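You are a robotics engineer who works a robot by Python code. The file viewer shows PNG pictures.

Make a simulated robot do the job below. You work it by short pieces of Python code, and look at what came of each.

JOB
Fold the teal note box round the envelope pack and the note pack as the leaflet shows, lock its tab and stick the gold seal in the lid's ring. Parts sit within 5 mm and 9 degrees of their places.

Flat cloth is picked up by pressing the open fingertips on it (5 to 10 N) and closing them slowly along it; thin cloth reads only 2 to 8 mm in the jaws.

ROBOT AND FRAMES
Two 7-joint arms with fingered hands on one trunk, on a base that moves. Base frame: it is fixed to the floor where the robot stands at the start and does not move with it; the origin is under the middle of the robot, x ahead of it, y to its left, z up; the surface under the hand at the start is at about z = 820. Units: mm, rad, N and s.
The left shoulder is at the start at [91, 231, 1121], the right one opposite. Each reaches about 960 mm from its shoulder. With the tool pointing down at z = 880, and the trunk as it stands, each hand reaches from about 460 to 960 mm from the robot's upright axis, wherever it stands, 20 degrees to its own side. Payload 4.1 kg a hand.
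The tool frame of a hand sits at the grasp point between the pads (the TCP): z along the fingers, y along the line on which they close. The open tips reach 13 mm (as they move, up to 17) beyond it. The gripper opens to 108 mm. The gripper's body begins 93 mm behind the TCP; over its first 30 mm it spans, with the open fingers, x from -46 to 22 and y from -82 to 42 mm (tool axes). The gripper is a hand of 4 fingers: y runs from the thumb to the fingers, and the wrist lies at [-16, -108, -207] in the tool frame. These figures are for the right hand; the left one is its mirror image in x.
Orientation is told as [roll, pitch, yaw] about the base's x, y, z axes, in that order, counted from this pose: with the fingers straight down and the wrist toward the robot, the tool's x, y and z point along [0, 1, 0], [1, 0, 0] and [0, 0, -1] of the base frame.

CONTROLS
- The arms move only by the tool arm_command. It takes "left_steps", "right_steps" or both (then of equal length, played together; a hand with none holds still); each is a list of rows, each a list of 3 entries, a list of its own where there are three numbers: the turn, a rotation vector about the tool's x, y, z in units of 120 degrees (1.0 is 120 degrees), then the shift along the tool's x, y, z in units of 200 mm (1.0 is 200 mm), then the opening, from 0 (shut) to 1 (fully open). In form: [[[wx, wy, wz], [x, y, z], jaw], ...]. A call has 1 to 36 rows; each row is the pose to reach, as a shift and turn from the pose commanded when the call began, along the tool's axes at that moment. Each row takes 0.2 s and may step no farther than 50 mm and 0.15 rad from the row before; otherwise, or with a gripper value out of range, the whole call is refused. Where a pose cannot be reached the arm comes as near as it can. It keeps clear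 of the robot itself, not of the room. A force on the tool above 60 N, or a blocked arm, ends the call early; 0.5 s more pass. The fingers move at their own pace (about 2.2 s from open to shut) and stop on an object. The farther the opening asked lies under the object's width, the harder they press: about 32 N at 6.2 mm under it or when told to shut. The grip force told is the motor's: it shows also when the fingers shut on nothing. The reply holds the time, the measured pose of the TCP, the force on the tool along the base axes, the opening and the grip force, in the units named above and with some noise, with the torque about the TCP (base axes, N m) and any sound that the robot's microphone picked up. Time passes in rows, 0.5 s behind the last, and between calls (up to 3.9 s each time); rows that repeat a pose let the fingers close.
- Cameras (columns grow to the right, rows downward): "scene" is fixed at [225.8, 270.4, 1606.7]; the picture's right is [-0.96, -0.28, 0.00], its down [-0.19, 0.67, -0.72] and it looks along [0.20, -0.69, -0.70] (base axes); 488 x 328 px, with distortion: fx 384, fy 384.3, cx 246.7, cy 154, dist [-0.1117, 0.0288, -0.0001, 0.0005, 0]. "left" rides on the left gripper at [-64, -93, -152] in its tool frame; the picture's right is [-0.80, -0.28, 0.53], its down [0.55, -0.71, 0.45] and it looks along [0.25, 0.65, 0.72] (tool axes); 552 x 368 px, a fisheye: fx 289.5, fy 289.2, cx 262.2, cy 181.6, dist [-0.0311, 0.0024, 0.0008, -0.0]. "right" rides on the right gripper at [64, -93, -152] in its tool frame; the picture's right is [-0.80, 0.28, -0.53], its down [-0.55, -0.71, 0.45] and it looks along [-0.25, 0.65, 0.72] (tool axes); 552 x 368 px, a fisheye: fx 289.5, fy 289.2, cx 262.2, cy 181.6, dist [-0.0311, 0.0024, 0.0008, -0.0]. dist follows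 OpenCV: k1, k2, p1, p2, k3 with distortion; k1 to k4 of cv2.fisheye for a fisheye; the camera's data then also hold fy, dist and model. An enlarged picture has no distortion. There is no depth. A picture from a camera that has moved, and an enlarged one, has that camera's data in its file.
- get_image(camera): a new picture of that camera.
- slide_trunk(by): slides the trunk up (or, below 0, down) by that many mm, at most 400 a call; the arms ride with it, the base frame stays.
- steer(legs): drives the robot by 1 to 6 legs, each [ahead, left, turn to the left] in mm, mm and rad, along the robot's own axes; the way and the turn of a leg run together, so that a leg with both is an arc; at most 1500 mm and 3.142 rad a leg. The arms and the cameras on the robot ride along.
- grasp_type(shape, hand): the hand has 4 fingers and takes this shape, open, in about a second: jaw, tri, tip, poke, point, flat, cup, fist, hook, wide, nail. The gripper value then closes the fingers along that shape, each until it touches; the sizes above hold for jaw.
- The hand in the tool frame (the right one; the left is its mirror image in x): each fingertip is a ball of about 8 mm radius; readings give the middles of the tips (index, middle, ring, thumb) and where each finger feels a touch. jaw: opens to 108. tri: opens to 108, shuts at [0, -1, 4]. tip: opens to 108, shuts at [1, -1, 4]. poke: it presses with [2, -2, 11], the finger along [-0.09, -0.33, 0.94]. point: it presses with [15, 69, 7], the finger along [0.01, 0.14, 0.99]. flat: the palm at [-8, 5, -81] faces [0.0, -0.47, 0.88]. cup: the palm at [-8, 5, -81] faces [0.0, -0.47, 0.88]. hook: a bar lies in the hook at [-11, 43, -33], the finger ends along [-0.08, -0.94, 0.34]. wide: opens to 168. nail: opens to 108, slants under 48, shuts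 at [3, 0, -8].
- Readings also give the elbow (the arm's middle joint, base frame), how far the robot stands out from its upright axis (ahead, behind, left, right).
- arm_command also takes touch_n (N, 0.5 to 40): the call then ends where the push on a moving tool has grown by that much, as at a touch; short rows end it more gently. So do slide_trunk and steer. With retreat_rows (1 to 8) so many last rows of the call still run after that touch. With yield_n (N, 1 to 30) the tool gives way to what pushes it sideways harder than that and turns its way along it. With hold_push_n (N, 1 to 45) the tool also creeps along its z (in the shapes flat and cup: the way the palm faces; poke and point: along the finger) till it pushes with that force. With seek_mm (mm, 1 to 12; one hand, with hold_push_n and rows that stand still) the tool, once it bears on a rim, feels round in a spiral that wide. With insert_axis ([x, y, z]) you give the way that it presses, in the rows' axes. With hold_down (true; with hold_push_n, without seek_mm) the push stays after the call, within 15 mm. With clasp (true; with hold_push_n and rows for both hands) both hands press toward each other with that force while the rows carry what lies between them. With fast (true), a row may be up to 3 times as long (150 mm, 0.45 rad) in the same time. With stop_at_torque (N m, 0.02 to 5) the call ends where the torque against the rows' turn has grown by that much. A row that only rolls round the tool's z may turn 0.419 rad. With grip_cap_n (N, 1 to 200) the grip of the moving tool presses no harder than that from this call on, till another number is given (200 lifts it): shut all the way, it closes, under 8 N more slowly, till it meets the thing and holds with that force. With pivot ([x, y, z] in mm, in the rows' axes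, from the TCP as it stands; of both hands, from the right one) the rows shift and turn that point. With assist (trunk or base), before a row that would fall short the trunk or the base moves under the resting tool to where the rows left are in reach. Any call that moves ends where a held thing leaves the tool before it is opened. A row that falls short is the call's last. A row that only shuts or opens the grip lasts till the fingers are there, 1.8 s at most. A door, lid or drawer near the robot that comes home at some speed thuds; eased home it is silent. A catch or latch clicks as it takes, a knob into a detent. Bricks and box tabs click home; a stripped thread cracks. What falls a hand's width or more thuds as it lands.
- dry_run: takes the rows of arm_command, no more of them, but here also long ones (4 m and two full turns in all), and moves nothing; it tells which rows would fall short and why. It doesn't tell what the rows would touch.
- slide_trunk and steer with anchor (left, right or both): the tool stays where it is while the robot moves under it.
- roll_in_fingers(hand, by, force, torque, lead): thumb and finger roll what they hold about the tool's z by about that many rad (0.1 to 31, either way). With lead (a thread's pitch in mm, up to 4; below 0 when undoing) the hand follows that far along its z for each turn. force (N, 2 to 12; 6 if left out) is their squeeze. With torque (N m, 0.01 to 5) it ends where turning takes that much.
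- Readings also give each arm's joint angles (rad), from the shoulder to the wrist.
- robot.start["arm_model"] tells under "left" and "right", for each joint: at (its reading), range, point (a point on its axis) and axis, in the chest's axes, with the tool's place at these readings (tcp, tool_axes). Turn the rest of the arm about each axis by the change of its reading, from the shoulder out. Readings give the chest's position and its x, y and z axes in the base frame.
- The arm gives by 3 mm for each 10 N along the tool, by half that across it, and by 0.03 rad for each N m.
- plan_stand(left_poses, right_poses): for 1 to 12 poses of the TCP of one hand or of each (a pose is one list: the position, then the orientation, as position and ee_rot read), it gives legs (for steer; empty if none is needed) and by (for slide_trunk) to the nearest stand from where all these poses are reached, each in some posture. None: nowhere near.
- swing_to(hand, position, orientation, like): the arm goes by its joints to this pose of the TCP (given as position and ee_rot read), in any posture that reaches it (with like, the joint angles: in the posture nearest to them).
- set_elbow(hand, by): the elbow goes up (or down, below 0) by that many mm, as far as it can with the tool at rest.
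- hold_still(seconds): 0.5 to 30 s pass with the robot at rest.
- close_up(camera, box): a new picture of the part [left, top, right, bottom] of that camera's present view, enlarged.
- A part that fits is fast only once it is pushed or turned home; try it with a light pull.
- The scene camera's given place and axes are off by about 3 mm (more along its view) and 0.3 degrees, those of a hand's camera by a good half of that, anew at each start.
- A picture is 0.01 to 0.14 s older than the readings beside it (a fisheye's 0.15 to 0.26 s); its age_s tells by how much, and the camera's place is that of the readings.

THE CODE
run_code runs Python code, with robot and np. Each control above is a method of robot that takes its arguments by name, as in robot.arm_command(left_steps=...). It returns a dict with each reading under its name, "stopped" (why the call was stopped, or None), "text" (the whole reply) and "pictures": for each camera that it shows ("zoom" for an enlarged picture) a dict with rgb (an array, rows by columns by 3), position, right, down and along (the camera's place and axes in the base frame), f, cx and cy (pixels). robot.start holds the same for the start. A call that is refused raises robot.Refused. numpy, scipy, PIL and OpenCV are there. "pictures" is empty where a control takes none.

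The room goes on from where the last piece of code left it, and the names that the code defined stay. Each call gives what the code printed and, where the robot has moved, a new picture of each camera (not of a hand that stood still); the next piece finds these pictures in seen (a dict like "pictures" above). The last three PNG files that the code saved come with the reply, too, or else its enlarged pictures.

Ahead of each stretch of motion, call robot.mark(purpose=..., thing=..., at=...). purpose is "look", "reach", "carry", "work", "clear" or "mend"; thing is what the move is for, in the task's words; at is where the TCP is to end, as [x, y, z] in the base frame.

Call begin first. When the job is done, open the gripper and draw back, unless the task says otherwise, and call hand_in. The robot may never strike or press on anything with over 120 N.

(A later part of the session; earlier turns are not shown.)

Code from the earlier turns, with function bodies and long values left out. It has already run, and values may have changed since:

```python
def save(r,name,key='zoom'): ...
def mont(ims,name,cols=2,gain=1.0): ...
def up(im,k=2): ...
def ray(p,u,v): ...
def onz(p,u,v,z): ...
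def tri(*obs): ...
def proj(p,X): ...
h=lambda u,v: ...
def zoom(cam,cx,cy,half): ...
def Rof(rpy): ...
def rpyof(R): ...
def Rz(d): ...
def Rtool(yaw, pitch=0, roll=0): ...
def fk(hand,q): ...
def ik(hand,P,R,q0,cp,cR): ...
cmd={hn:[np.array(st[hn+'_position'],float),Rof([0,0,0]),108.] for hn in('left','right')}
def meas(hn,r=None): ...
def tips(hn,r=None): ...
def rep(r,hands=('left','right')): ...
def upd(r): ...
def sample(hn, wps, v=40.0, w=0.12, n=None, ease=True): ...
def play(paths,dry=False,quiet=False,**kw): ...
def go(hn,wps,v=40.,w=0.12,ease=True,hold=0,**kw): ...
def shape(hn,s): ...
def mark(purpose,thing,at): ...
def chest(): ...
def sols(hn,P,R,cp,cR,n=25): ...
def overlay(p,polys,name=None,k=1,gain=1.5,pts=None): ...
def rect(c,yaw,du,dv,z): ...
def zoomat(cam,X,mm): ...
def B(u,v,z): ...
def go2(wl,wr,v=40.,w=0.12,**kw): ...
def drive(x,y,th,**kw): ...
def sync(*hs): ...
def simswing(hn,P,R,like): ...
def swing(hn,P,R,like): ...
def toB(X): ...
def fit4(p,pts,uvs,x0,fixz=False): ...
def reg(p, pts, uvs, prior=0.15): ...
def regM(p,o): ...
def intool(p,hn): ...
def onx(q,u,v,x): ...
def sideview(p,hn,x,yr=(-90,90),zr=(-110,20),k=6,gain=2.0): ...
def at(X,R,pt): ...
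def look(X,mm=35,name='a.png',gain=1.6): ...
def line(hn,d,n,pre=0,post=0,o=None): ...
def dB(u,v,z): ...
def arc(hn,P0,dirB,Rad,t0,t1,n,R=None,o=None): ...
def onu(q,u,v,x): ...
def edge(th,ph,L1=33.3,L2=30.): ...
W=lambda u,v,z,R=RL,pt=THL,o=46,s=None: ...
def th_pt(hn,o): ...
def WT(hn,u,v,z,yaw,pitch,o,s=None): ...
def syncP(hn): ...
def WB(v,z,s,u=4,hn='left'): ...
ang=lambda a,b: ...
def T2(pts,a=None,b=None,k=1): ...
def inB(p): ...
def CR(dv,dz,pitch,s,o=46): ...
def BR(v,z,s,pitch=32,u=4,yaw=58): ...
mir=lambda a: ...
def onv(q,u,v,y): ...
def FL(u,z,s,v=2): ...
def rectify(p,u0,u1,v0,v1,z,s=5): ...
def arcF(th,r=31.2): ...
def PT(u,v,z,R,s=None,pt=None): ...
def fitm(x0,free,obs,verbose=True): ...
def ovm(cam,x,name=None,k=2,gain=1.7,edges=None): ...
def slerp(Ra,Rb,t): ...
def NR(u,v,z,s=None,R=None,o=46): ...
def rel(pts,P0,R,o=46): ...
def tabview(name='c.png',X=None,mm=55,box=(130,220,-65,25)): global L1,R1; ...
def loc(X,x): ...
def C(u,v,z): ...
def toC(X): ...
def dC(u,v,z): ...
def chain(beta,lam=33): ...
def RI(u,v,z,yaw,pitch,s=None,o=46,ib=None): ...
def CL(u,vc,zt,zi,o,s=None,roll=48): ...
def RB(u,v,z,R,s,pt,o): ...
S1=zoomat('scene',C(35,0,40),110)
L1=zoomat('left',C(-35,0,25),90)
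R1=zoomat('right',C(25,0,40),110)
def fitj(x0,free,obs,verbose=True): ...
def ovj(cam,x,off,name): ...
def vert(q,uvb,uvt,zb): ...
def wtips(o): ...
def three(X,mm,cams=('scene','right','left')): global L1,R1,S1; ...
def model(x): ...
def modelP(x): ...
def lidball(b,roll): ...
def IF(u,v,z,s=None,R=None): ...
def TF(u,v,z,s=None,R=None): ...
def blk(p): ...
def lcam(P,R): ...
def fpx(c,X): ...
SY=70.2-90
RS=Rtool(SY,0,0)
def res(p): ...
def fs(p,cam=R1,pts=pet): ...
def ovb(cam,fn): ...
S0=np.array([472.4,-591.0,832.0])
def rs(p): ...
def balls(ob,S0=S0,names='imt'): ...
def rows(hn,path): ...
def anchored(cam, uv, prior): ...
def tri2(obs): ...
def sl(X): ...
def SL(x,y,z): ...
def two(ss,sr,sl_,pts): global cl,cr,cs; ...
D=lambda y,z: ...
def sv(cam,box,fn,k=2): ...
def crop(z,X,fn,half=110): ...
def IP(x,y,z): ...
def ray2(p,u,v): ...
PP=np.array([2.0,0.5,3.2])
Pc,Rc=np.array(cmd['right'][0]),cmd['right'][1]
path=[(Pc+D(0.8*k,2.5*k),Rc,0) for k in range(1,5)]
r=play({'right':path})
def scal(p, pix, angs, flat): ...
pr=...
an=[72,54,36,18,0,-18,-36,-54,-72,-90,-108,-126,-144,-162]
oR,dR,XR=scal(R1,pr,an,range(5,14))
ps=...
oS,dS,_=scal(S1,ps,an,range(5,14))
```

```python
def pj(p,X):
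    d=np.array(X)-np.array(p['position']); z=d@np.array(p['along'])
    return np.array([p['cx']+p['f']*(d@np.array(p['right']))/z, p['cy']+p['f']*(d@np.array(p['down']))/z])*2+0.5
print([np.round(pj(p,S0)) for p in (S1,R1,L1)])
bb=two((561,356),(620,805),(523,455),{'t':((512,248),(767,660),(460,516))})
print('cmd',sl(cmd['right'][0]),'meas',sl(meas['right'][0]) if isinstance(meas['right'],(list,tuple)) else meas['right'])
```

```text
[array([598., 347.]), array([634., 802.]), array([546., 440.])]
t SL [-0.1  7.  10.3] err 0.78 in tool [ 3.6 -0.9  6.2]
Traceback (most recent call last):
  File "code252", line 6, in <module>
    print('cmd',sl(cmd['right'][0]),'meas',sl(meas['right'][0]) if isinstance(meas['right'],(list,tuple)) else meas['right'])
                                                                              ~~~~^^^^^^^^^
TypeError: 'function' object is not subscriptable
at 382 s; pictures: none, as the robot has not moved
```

```python
Pc,Rc=np.array(cmd['right'][0]),cmd['right'][1]
Q0=Pc+Rc@PP; qu=np.array([10.3,21.9])
tg=[(9.5,17.0),(8.0,14.0),(6.2,13.0),(4.5,12.6),(3.0,12.3),(1.8,12.1)]
path=[]
for k,q in enumerate(tg):
    Rk=Rtool(SY,-10+30*(k+1)/6,0)
    path.append((Q0+D(q[0]-qu[0],q[1]-qu[1])-Rk@PP,Rk,0))
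rr=play({'right':path},dry=True)
print(rr['text'][:400] if rr else None)
```

```text
every row is in reach
right fingertips at the last pose, as now bent (base frame): [[478.0, -594.0, 844.0], [445.0, -594.0, 905.0], [436.0, -610.0, 913.0], [470.0, -591.0, 845.0]]
every row is in reach
right fingertips at the last pose, as now bent (base frame): [[478.0, -594.0, 844.0], [445.0, -594.0, 905.0], [436.0, -610.0, 913.0], [470.0, -591.0, 845.0]]
at 382 s; pictures: scene
```

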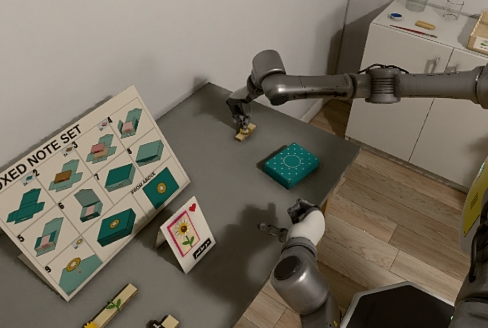

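```python
mark('work','gold seal',path[-1][0])
r=play({'right':path})
print([l for l in r['text'].split('\n') if 'sound' in l.lower() or 'hear' in l.lower()])
three(SL(0,4,6),50)
```

```text
t 383.5 stopped None
right [473.2, -595.7, 845.3] rot [ -0.2 -20.2 -19.6] F [6.8, -1.3, -6.3] T [-0.03, -0.04, 0.02] open 0.0 grip 32.2
   tips [[2.0, 5.1, 5.3], [-9.6, -3.2, -62.6], [-27.3, -3.4, -71.1], [2.0, -1.7, 1.0]] cmd-meas [1.  2.5 0.4]
  > right_touch: [[1.9, 3.8, 3.3], -, -, [1.8, 3.2, 2.7]]
  > right joints allow a turn about the tool's z of: [2.443, -1.396]
[]
at 383 s; pictures: scene, right, a.png, b.png, c.png
```

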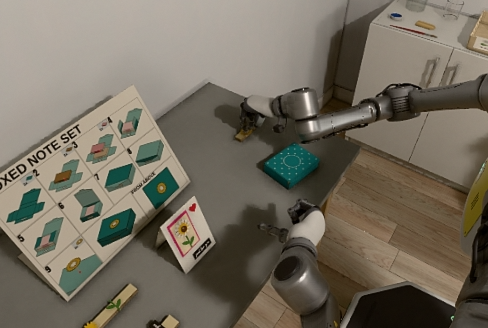

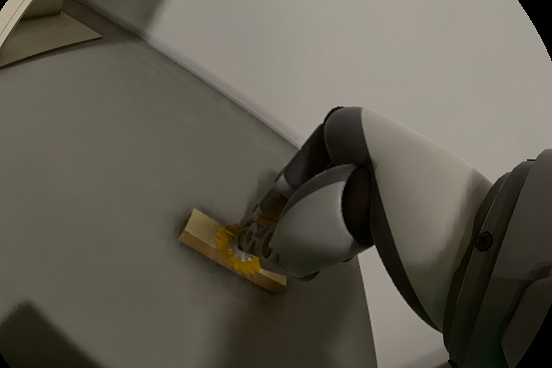

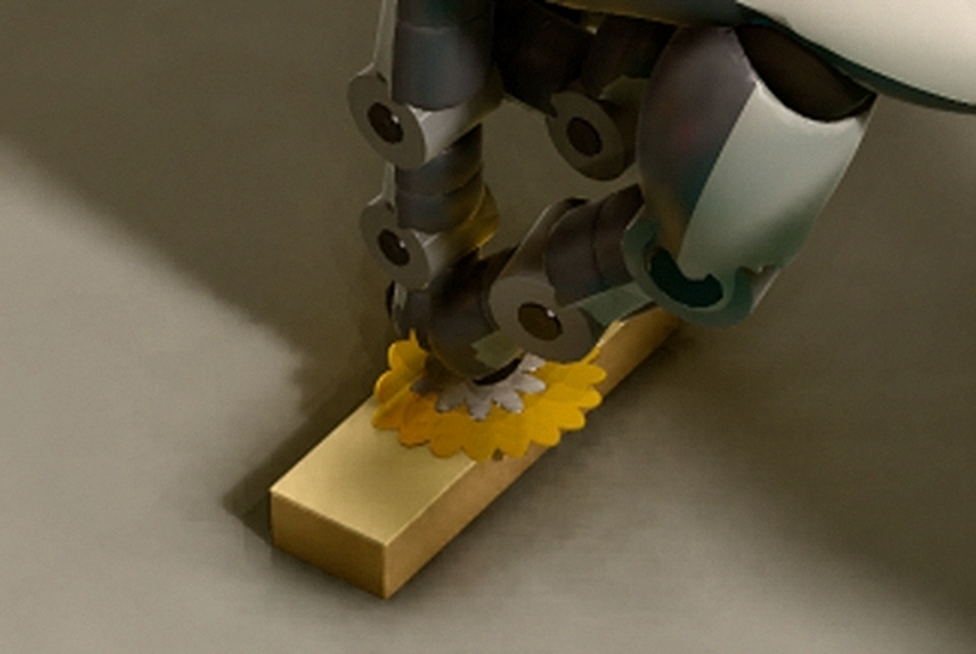

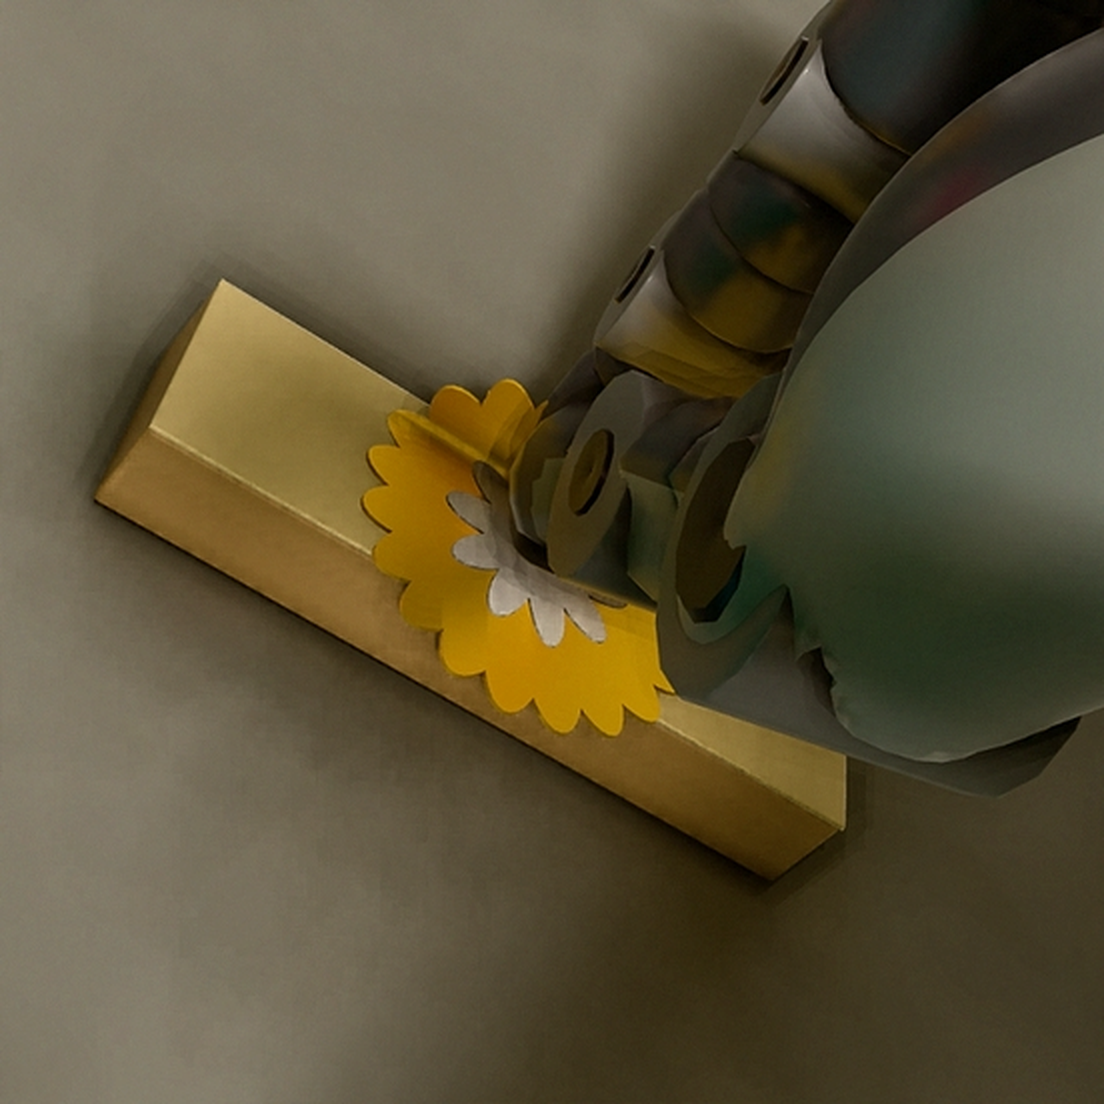

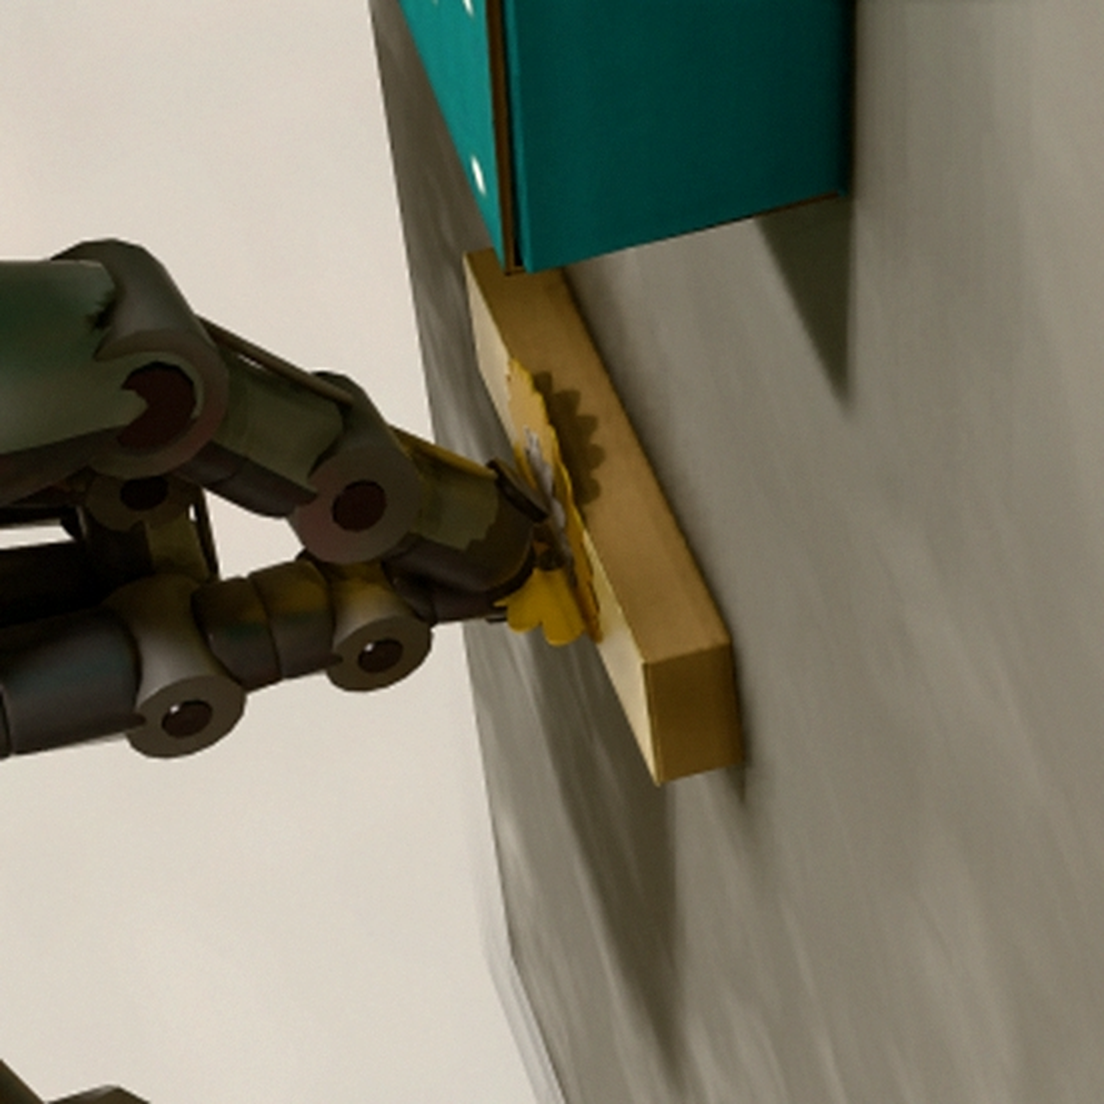

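```python
Pc,Rc=np.array(cmd['right'][0]),cmd['right'][1]
path=[(Pc+D(0.5*k,4.5*k),Rc,0) for k in range(1,5)]
mark('work','gold seal',path[-1][0])
r=play({'right':path},touch_n=28)
print(r['text'][:500])
three(SL(0,4,6),50)
```

```text
t 385.0 stopped stopped in row 4 (right hand): the force on the tool changed by as much as was asked; the commanded pose now lies on the row's line, as far along as the tool got
right [475.1, -594.7, 850.4] rot [  0.1 -20.1 -19.5] F [0.1, -1.2, -0.7] T [0.0, 0.0, -0.01] open 0.0 grip 31.9
   tips [[1.4, 7.0, 5.8], [-9.6, -3.2, -62.6], [-27.3, -3.4, -71.1], [2.9, 2.3, -0.7]] cmd-meas [0. 0. 0.]
  > right joints allow a turn about the tool's z of: [2.443, -1.396]
  > stopped in row 4 (right hand): the force on the tool changed by as much as was asked; the commanded pose now lies on the row's line, as far along as the tool got
time_s: 385.0
left_position: [281.6, -249.1, 913.5]
left_ee_rot: [1.097, -0.083, -2.277]
left_ft_force: [0.5, -0.2, 0.3]
left_torque: [-0.01, 0.01, -0.02]
left_opening: 103.8
left_grip_force: 0.1
left_shape: tip
left_fingertips: [[-0.7, 57.7, 3.4], [10.6, -3.2, -51.3], [26.9, -8.1, -59.9], [6.9, -58.9, 3.3]]
left_joint angles: [0.241, 1.442, -0.925, 2.395, 0.031, 0.059, -0.305]
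left_elbow: [95.5, 257.6, 1099.6]
right_position: [475.1, -594.7, 850.4]
right_ee_rot: [0.002, -0.351, -0.34]
right_ft_
at 385 s; pictures: scene, right, a.png, b.png, c.png
```

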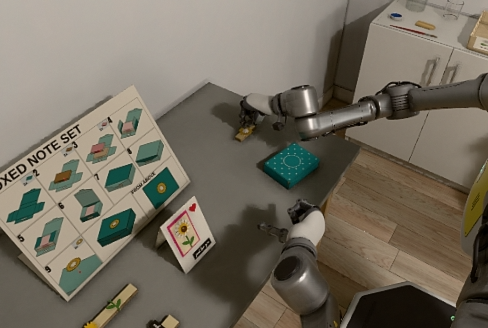

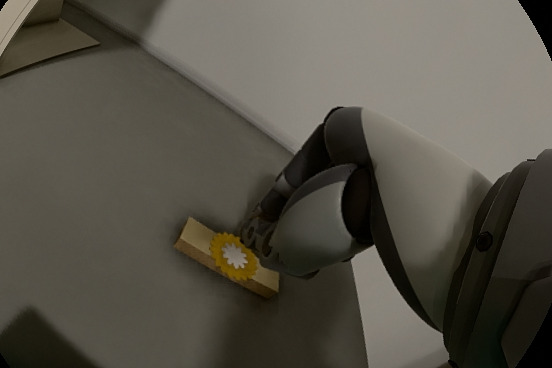

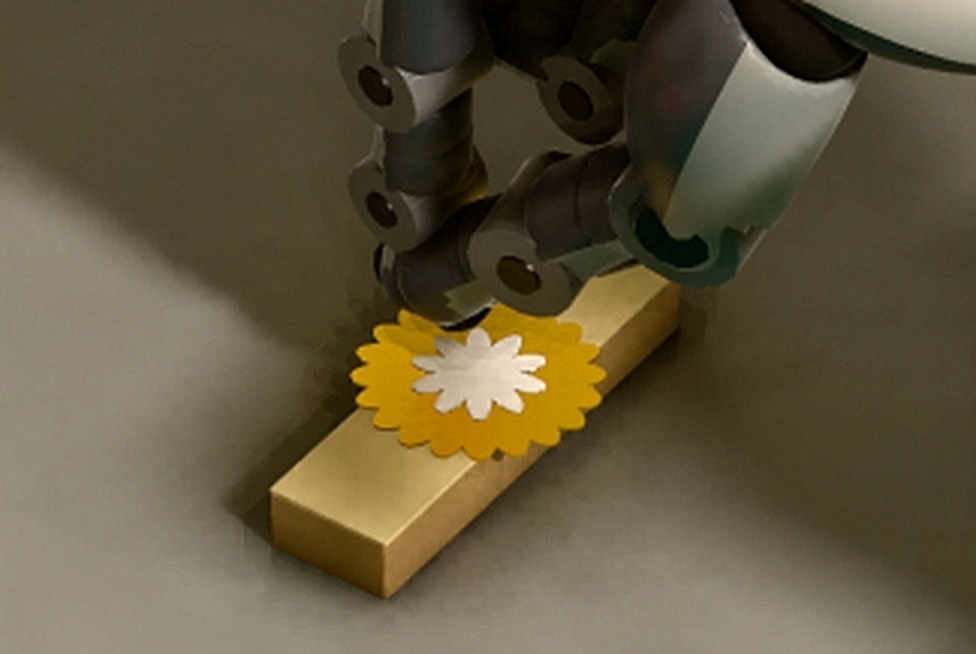

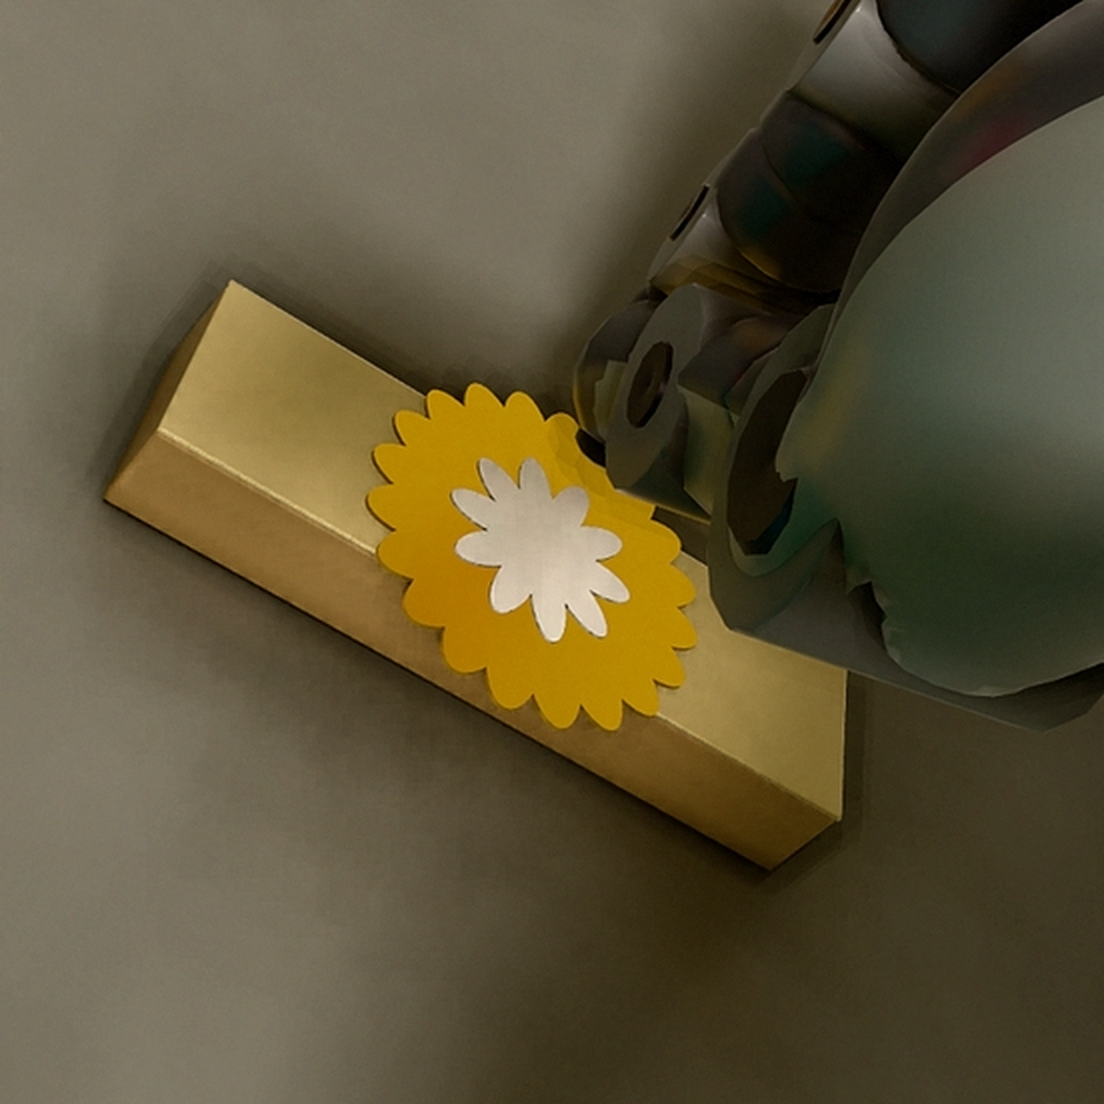

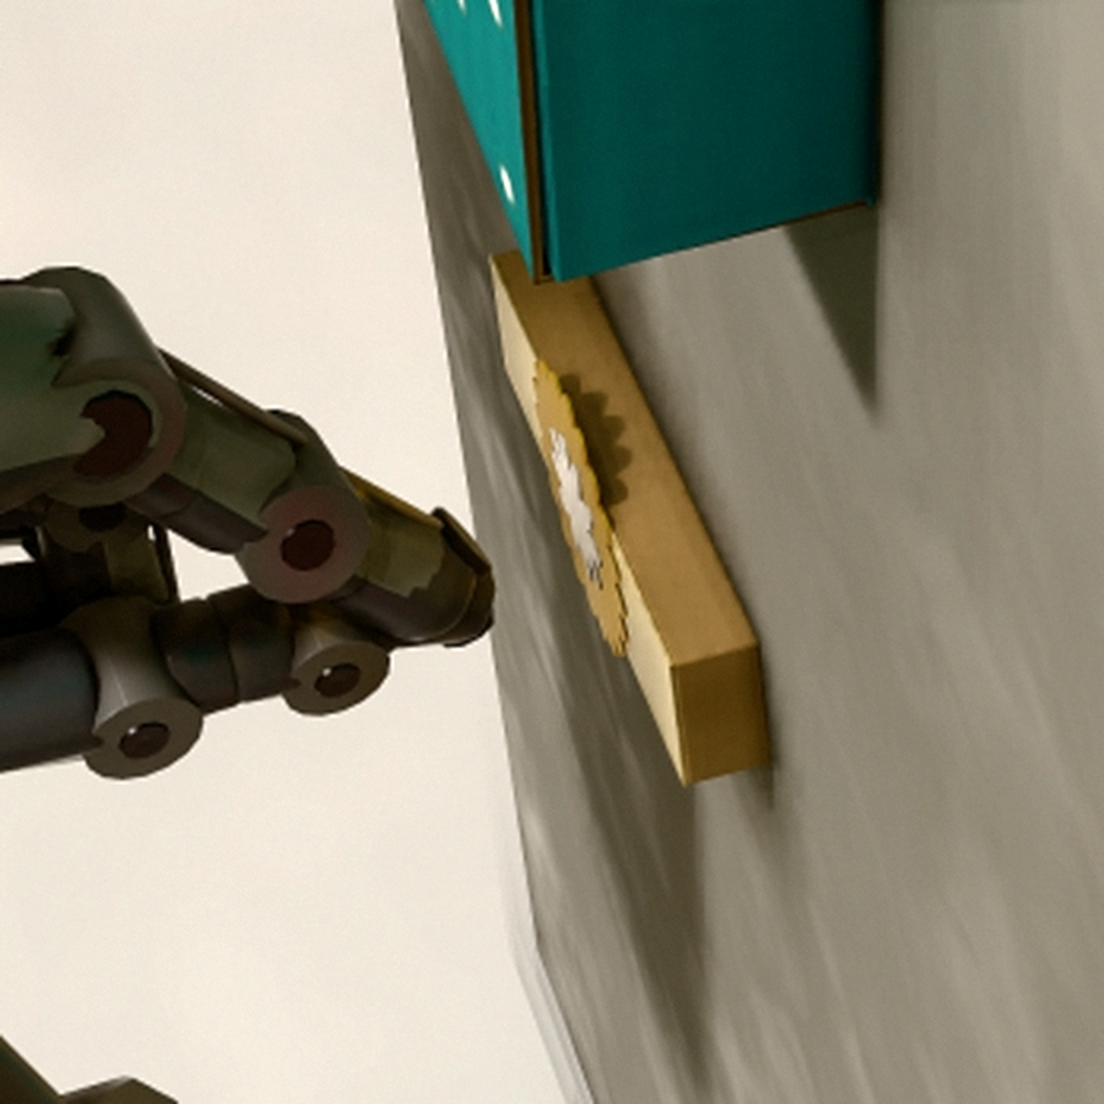

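```python
Pc,Rc=np.array(cmd['right'][0]),cmd['right'][1]
MID=np.array([1.0,-0.3,4.6])
Ph=SL(0,0,14)-RS@MID
mark('mend','gold seal',Ph)
r=go('right',[(Pc+np.array([0,0,3.]),slerp(Rc,RS,0.4),24),(Ph,RS,48)],v=10,w=0.1,hold=2)
three(SL(0,0,8),80)
```

```text
t 386.7 stopped None
right [469.5, -591.2, 851.9] rot [ -0.1  -0.2 -19.5] F [-0.2, 0.9, 0.1] T [0.02, -0.02, -0.04] open 45.3 grip 0.1
   tips [[-0.2, 31.2, 4.3], [-8.6, -4.8, -50.4], [-26.6, -8.0, -59.0], [-3.1, -30.2, 3.8]] cmd-meas [ 2.8 -0.8 -1.3]
  > left_mean force: [0.1, -0.24, 0.33]
  > right_mean force: [0.25, -0.3, -0.16]
  > right joints allow a turn about the tool's z of: [1.745, -1.92]
at 387 s; pictures: scene, right, a.png, b.png, c.png
```

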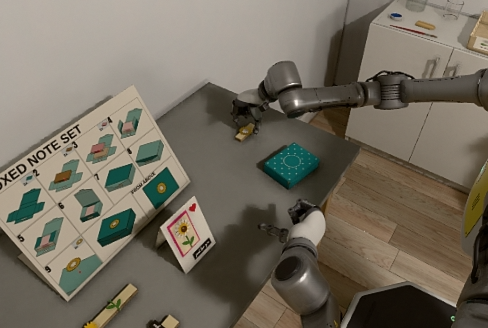

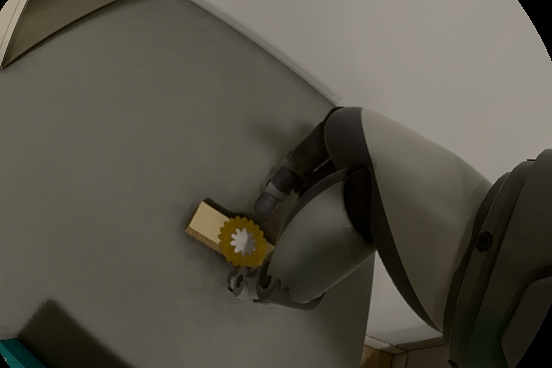

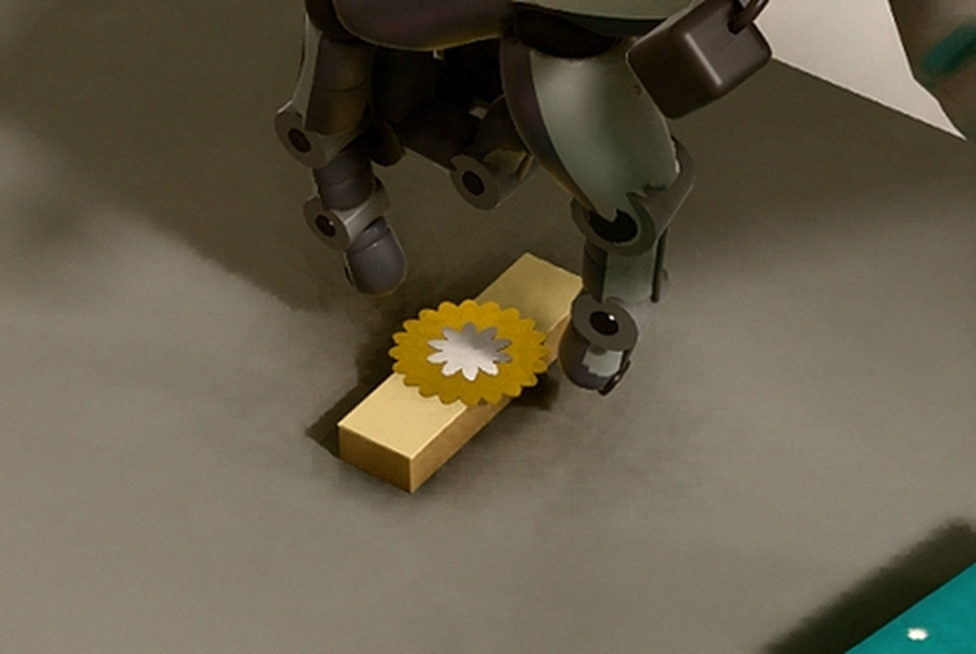

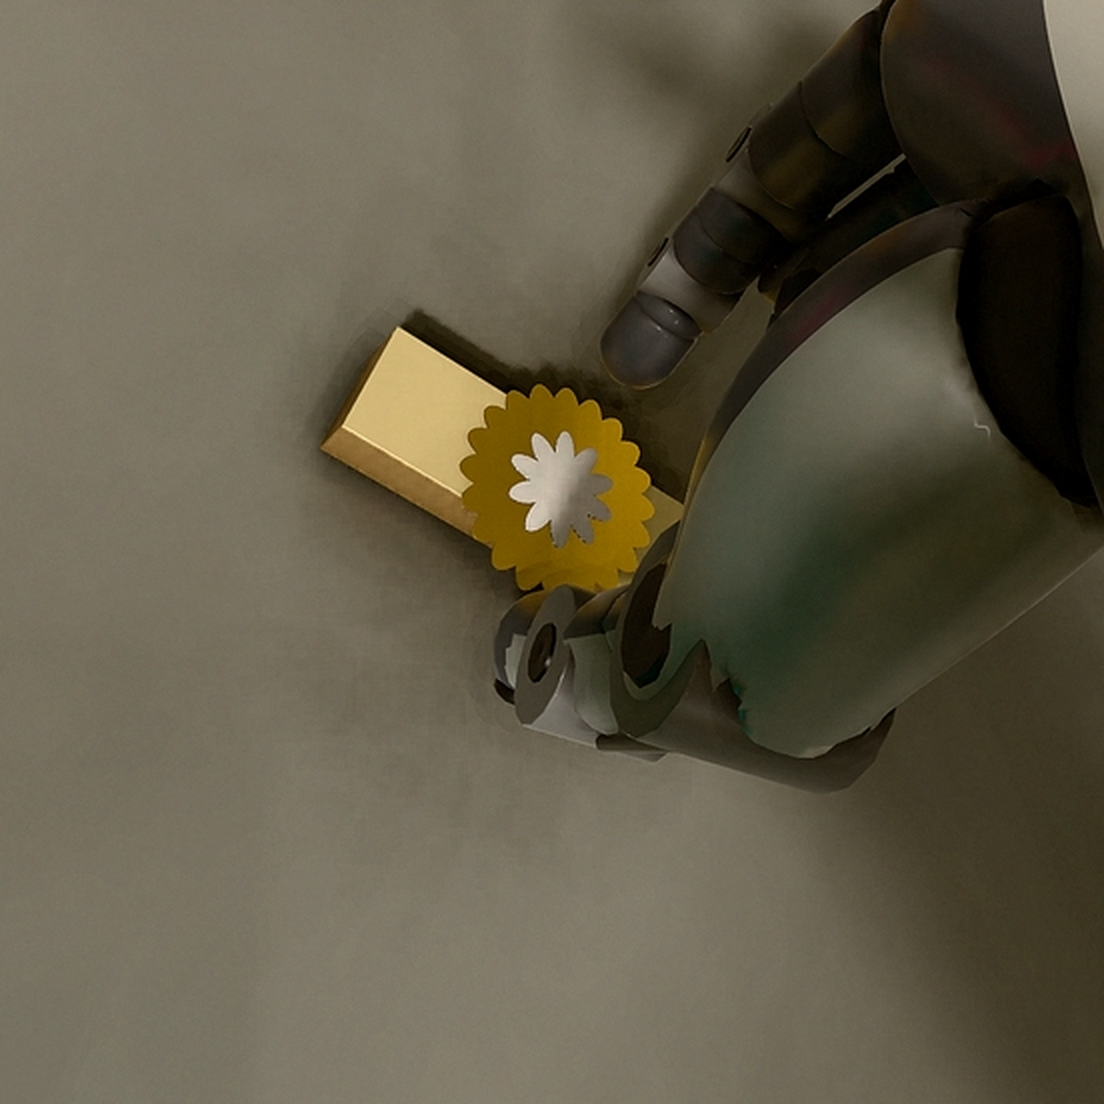

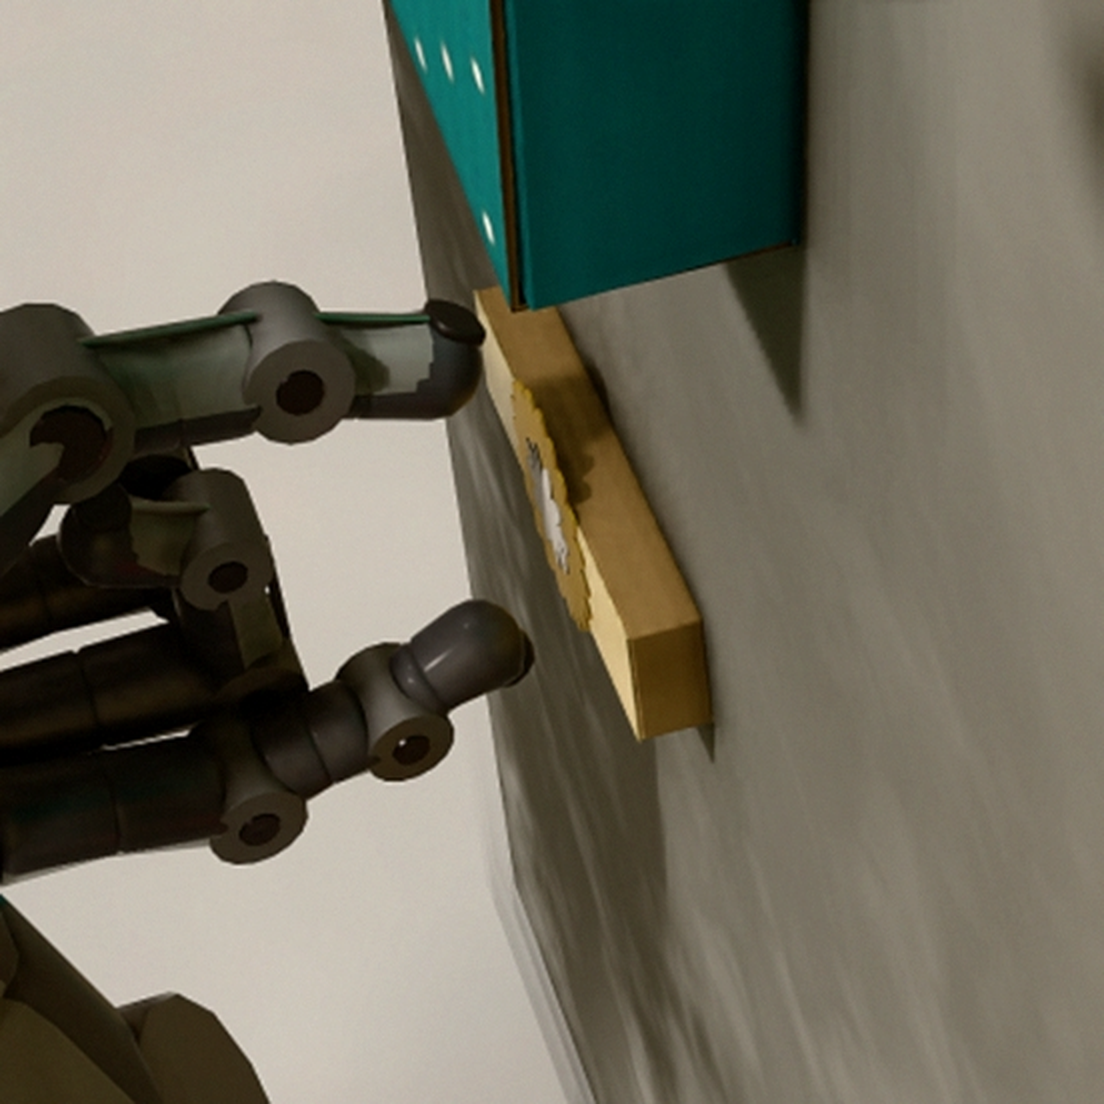

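```python
bb=two((470,352),(561,490),(549,506),{'i':((377,265),(641,346),(481,644)),'t':((590,362),(540,640),(438,372))})
print(sl(cmd['right'][0]))
```

```text
i SL [ 0.2 27.1 14.1] err 0.35 in tool [ 1.2 29.8  5.9]
t SL [ -0.4 -33.4  14.5] err 0.94 in tool [  0.9 -30.8   5.4]
[-1.   0.3 18.6]
at 387 s; pictures: none, as the robot has not moved
```

```python
Pc=np.array(cmd['right'][0]); M0=(bb['i']+bb['t'])/2
def MP(x,y,z): return Pc+(SL(x,y,z)-M0)
mark('reach','gold seal',MP(0,0,8))
path=[(MP(0,-1,11),RS,48),(MP(0,0,6),RS,48),(MP(0,0,1),RS,48),(MP(0,0,-2.8),RS,48),(MP(0,0,-3),RS,41),(MP(0,0,-3),RS,33),(MP(0,0,-2.5),RS,25),(MP(0,0,-0.5),RS,25),(MP(0,0,2.5),RS,25),(MP(0,0,5.5),RS,25),(MP(0,0,7),RS,25)]
r=play({'right':path},grip_cap_n=14,touch_n=10)
three(SL(0,0,6),60)
```

```text
t 390.4 stopped None
right [469.9, -594.2, 845.5] rot [ -0.1  -0.2 -19.5] F [0.0, -0.9, -0.3] T [-0.03, 0.02, -0.01] open 23.3 grip 3.0
   tips [[1.6, 12.6, 2.2], [-9.5, -1.3, -64.0], [-27.3, -5.2, -71.0], [0.8, -11.5, 0.9]] cmd-meas [ 5.4  1.2 -2.2]
  > right_touch: [-, -, -, [-4.8, -15.5, 6.0]]
  > right joints allow a turn about the tool's z of: [1.745, -1.92]
at 390 s; pictures: scene, right, a.png, b.png, c.png
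```

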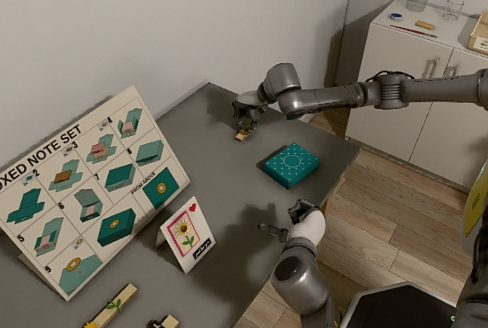

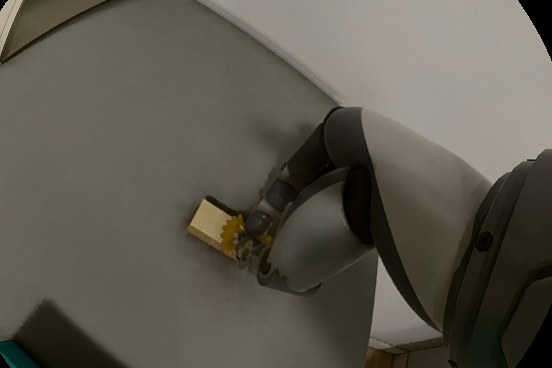

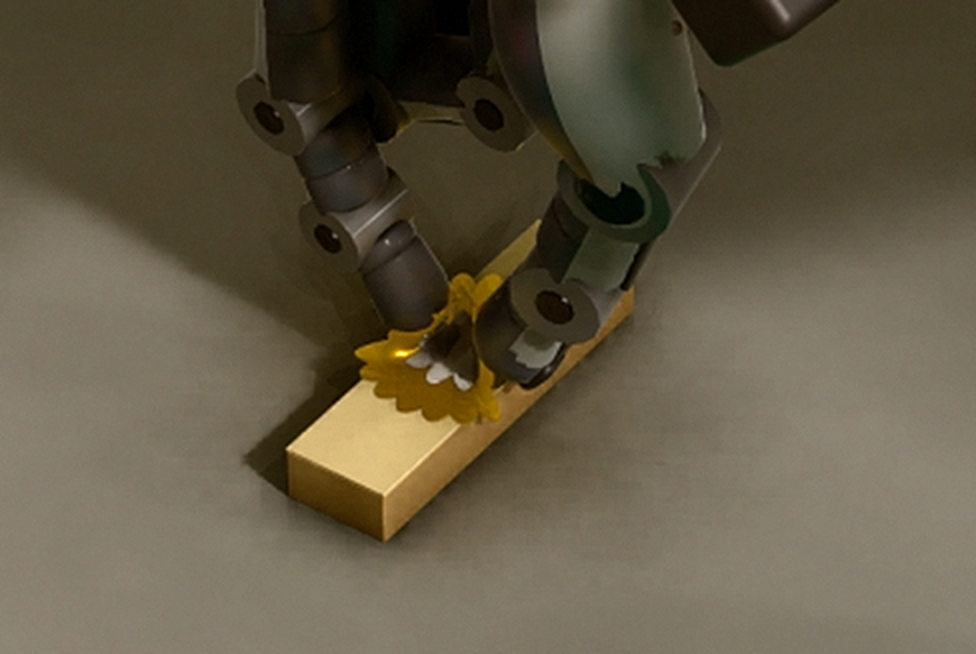

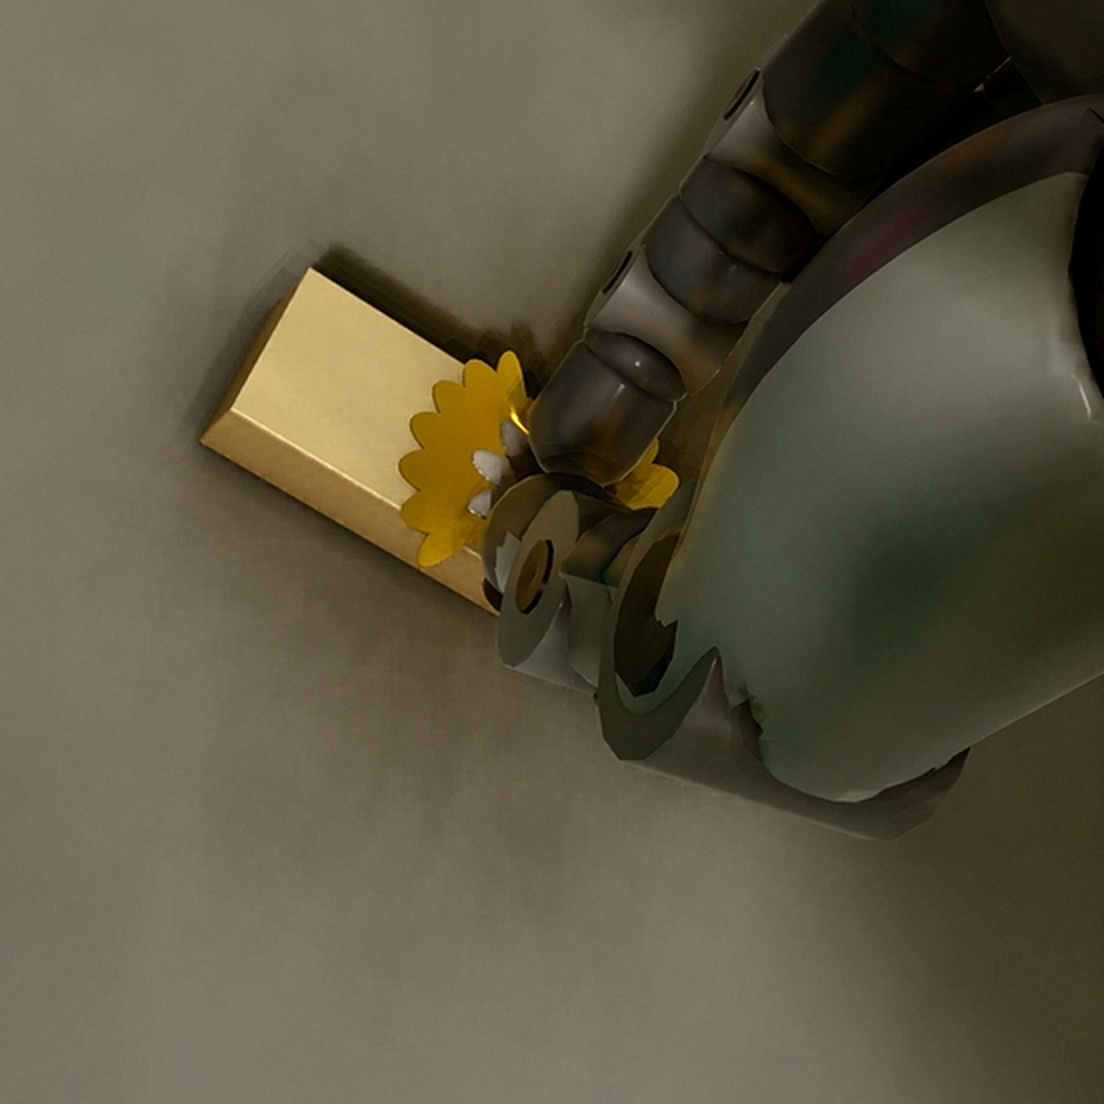

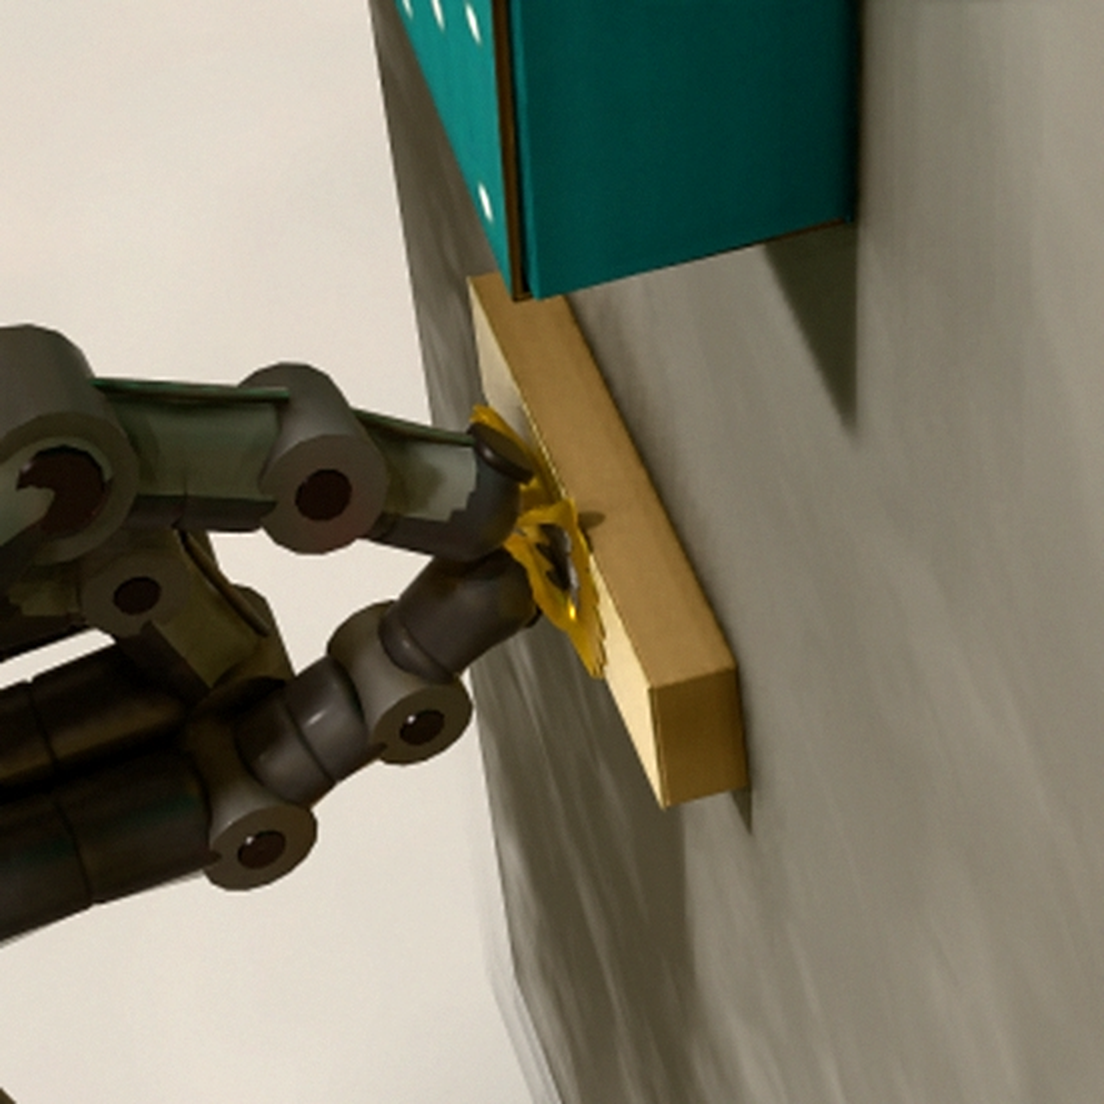

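```python
print(r['text'])
three(SL(0,-2,5),30)
```

```text
time_s: 390.4
left_position: [281.5, -248.7, 913.9]
left_ee_rot: [1.097, -0.085, -2.278]
left_ft_force: [0.7, -0.1, -1.2]
left_torque: [0.03, 0.04, -0.05]
left_opening: 103.8
left_grip_force: 0.1
left_shape: tip
left_fingertips: [[-0.7, 57.7, 3.4], [10.6, -3.2, -51.3], [26.9, -8.1, -59.9], [6.9, -58.9, 3.3]]
left_joint angles: [0.241, 1.445, -0.923, 2.396, 0.031, 0.058, -0.304]
left_elbow: [95.5, 257.6, 1099.6]
right_position: [469.9, -594.2, 845.5]
right_ee_rot: [-0.002, -0.003, -0.341]
right_ft_force: [0.0, -0.9, -0.3]
right_torque: [-0.03, 0.02, -0.01]
right_opening: 23.3
right_grip_force: 3.0
right_shape: tip
right_fingertips: [[1.6, 12.6, 2.2], [-9.5, -1.3, -64.0], [-27.3, -5.2, -71.0], [0.8, -11.5, 0.9]]
right_touch: [-, -, -, [-4.8, -15.5, 6.0]]
right_joint angles: [0.916, 0.454, -0.866, 1.552, 0.428, -1.436, 1.054]
right_elbow: [65.1, -725.7, 973.9]
right joints allow a turn about the tool's z of: [1.745, -1.92]
trunk travel left (down, up): [-668.0, 272.0]
robot x, y, heading: [-218.2, -285.7, -0.297]
stands out: [797.0, 289.0, 685.0, 413.0]
chest position: [-215.0, -285.7, 1161.2]
chest axes: [[0.9547, -0.2975, -0.0037], [0.2975, 0.9547, -0.0012], [0.0039, 0.0001, 1.0]]
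at 390 s; pictures: a.png, b.png, c.png
```

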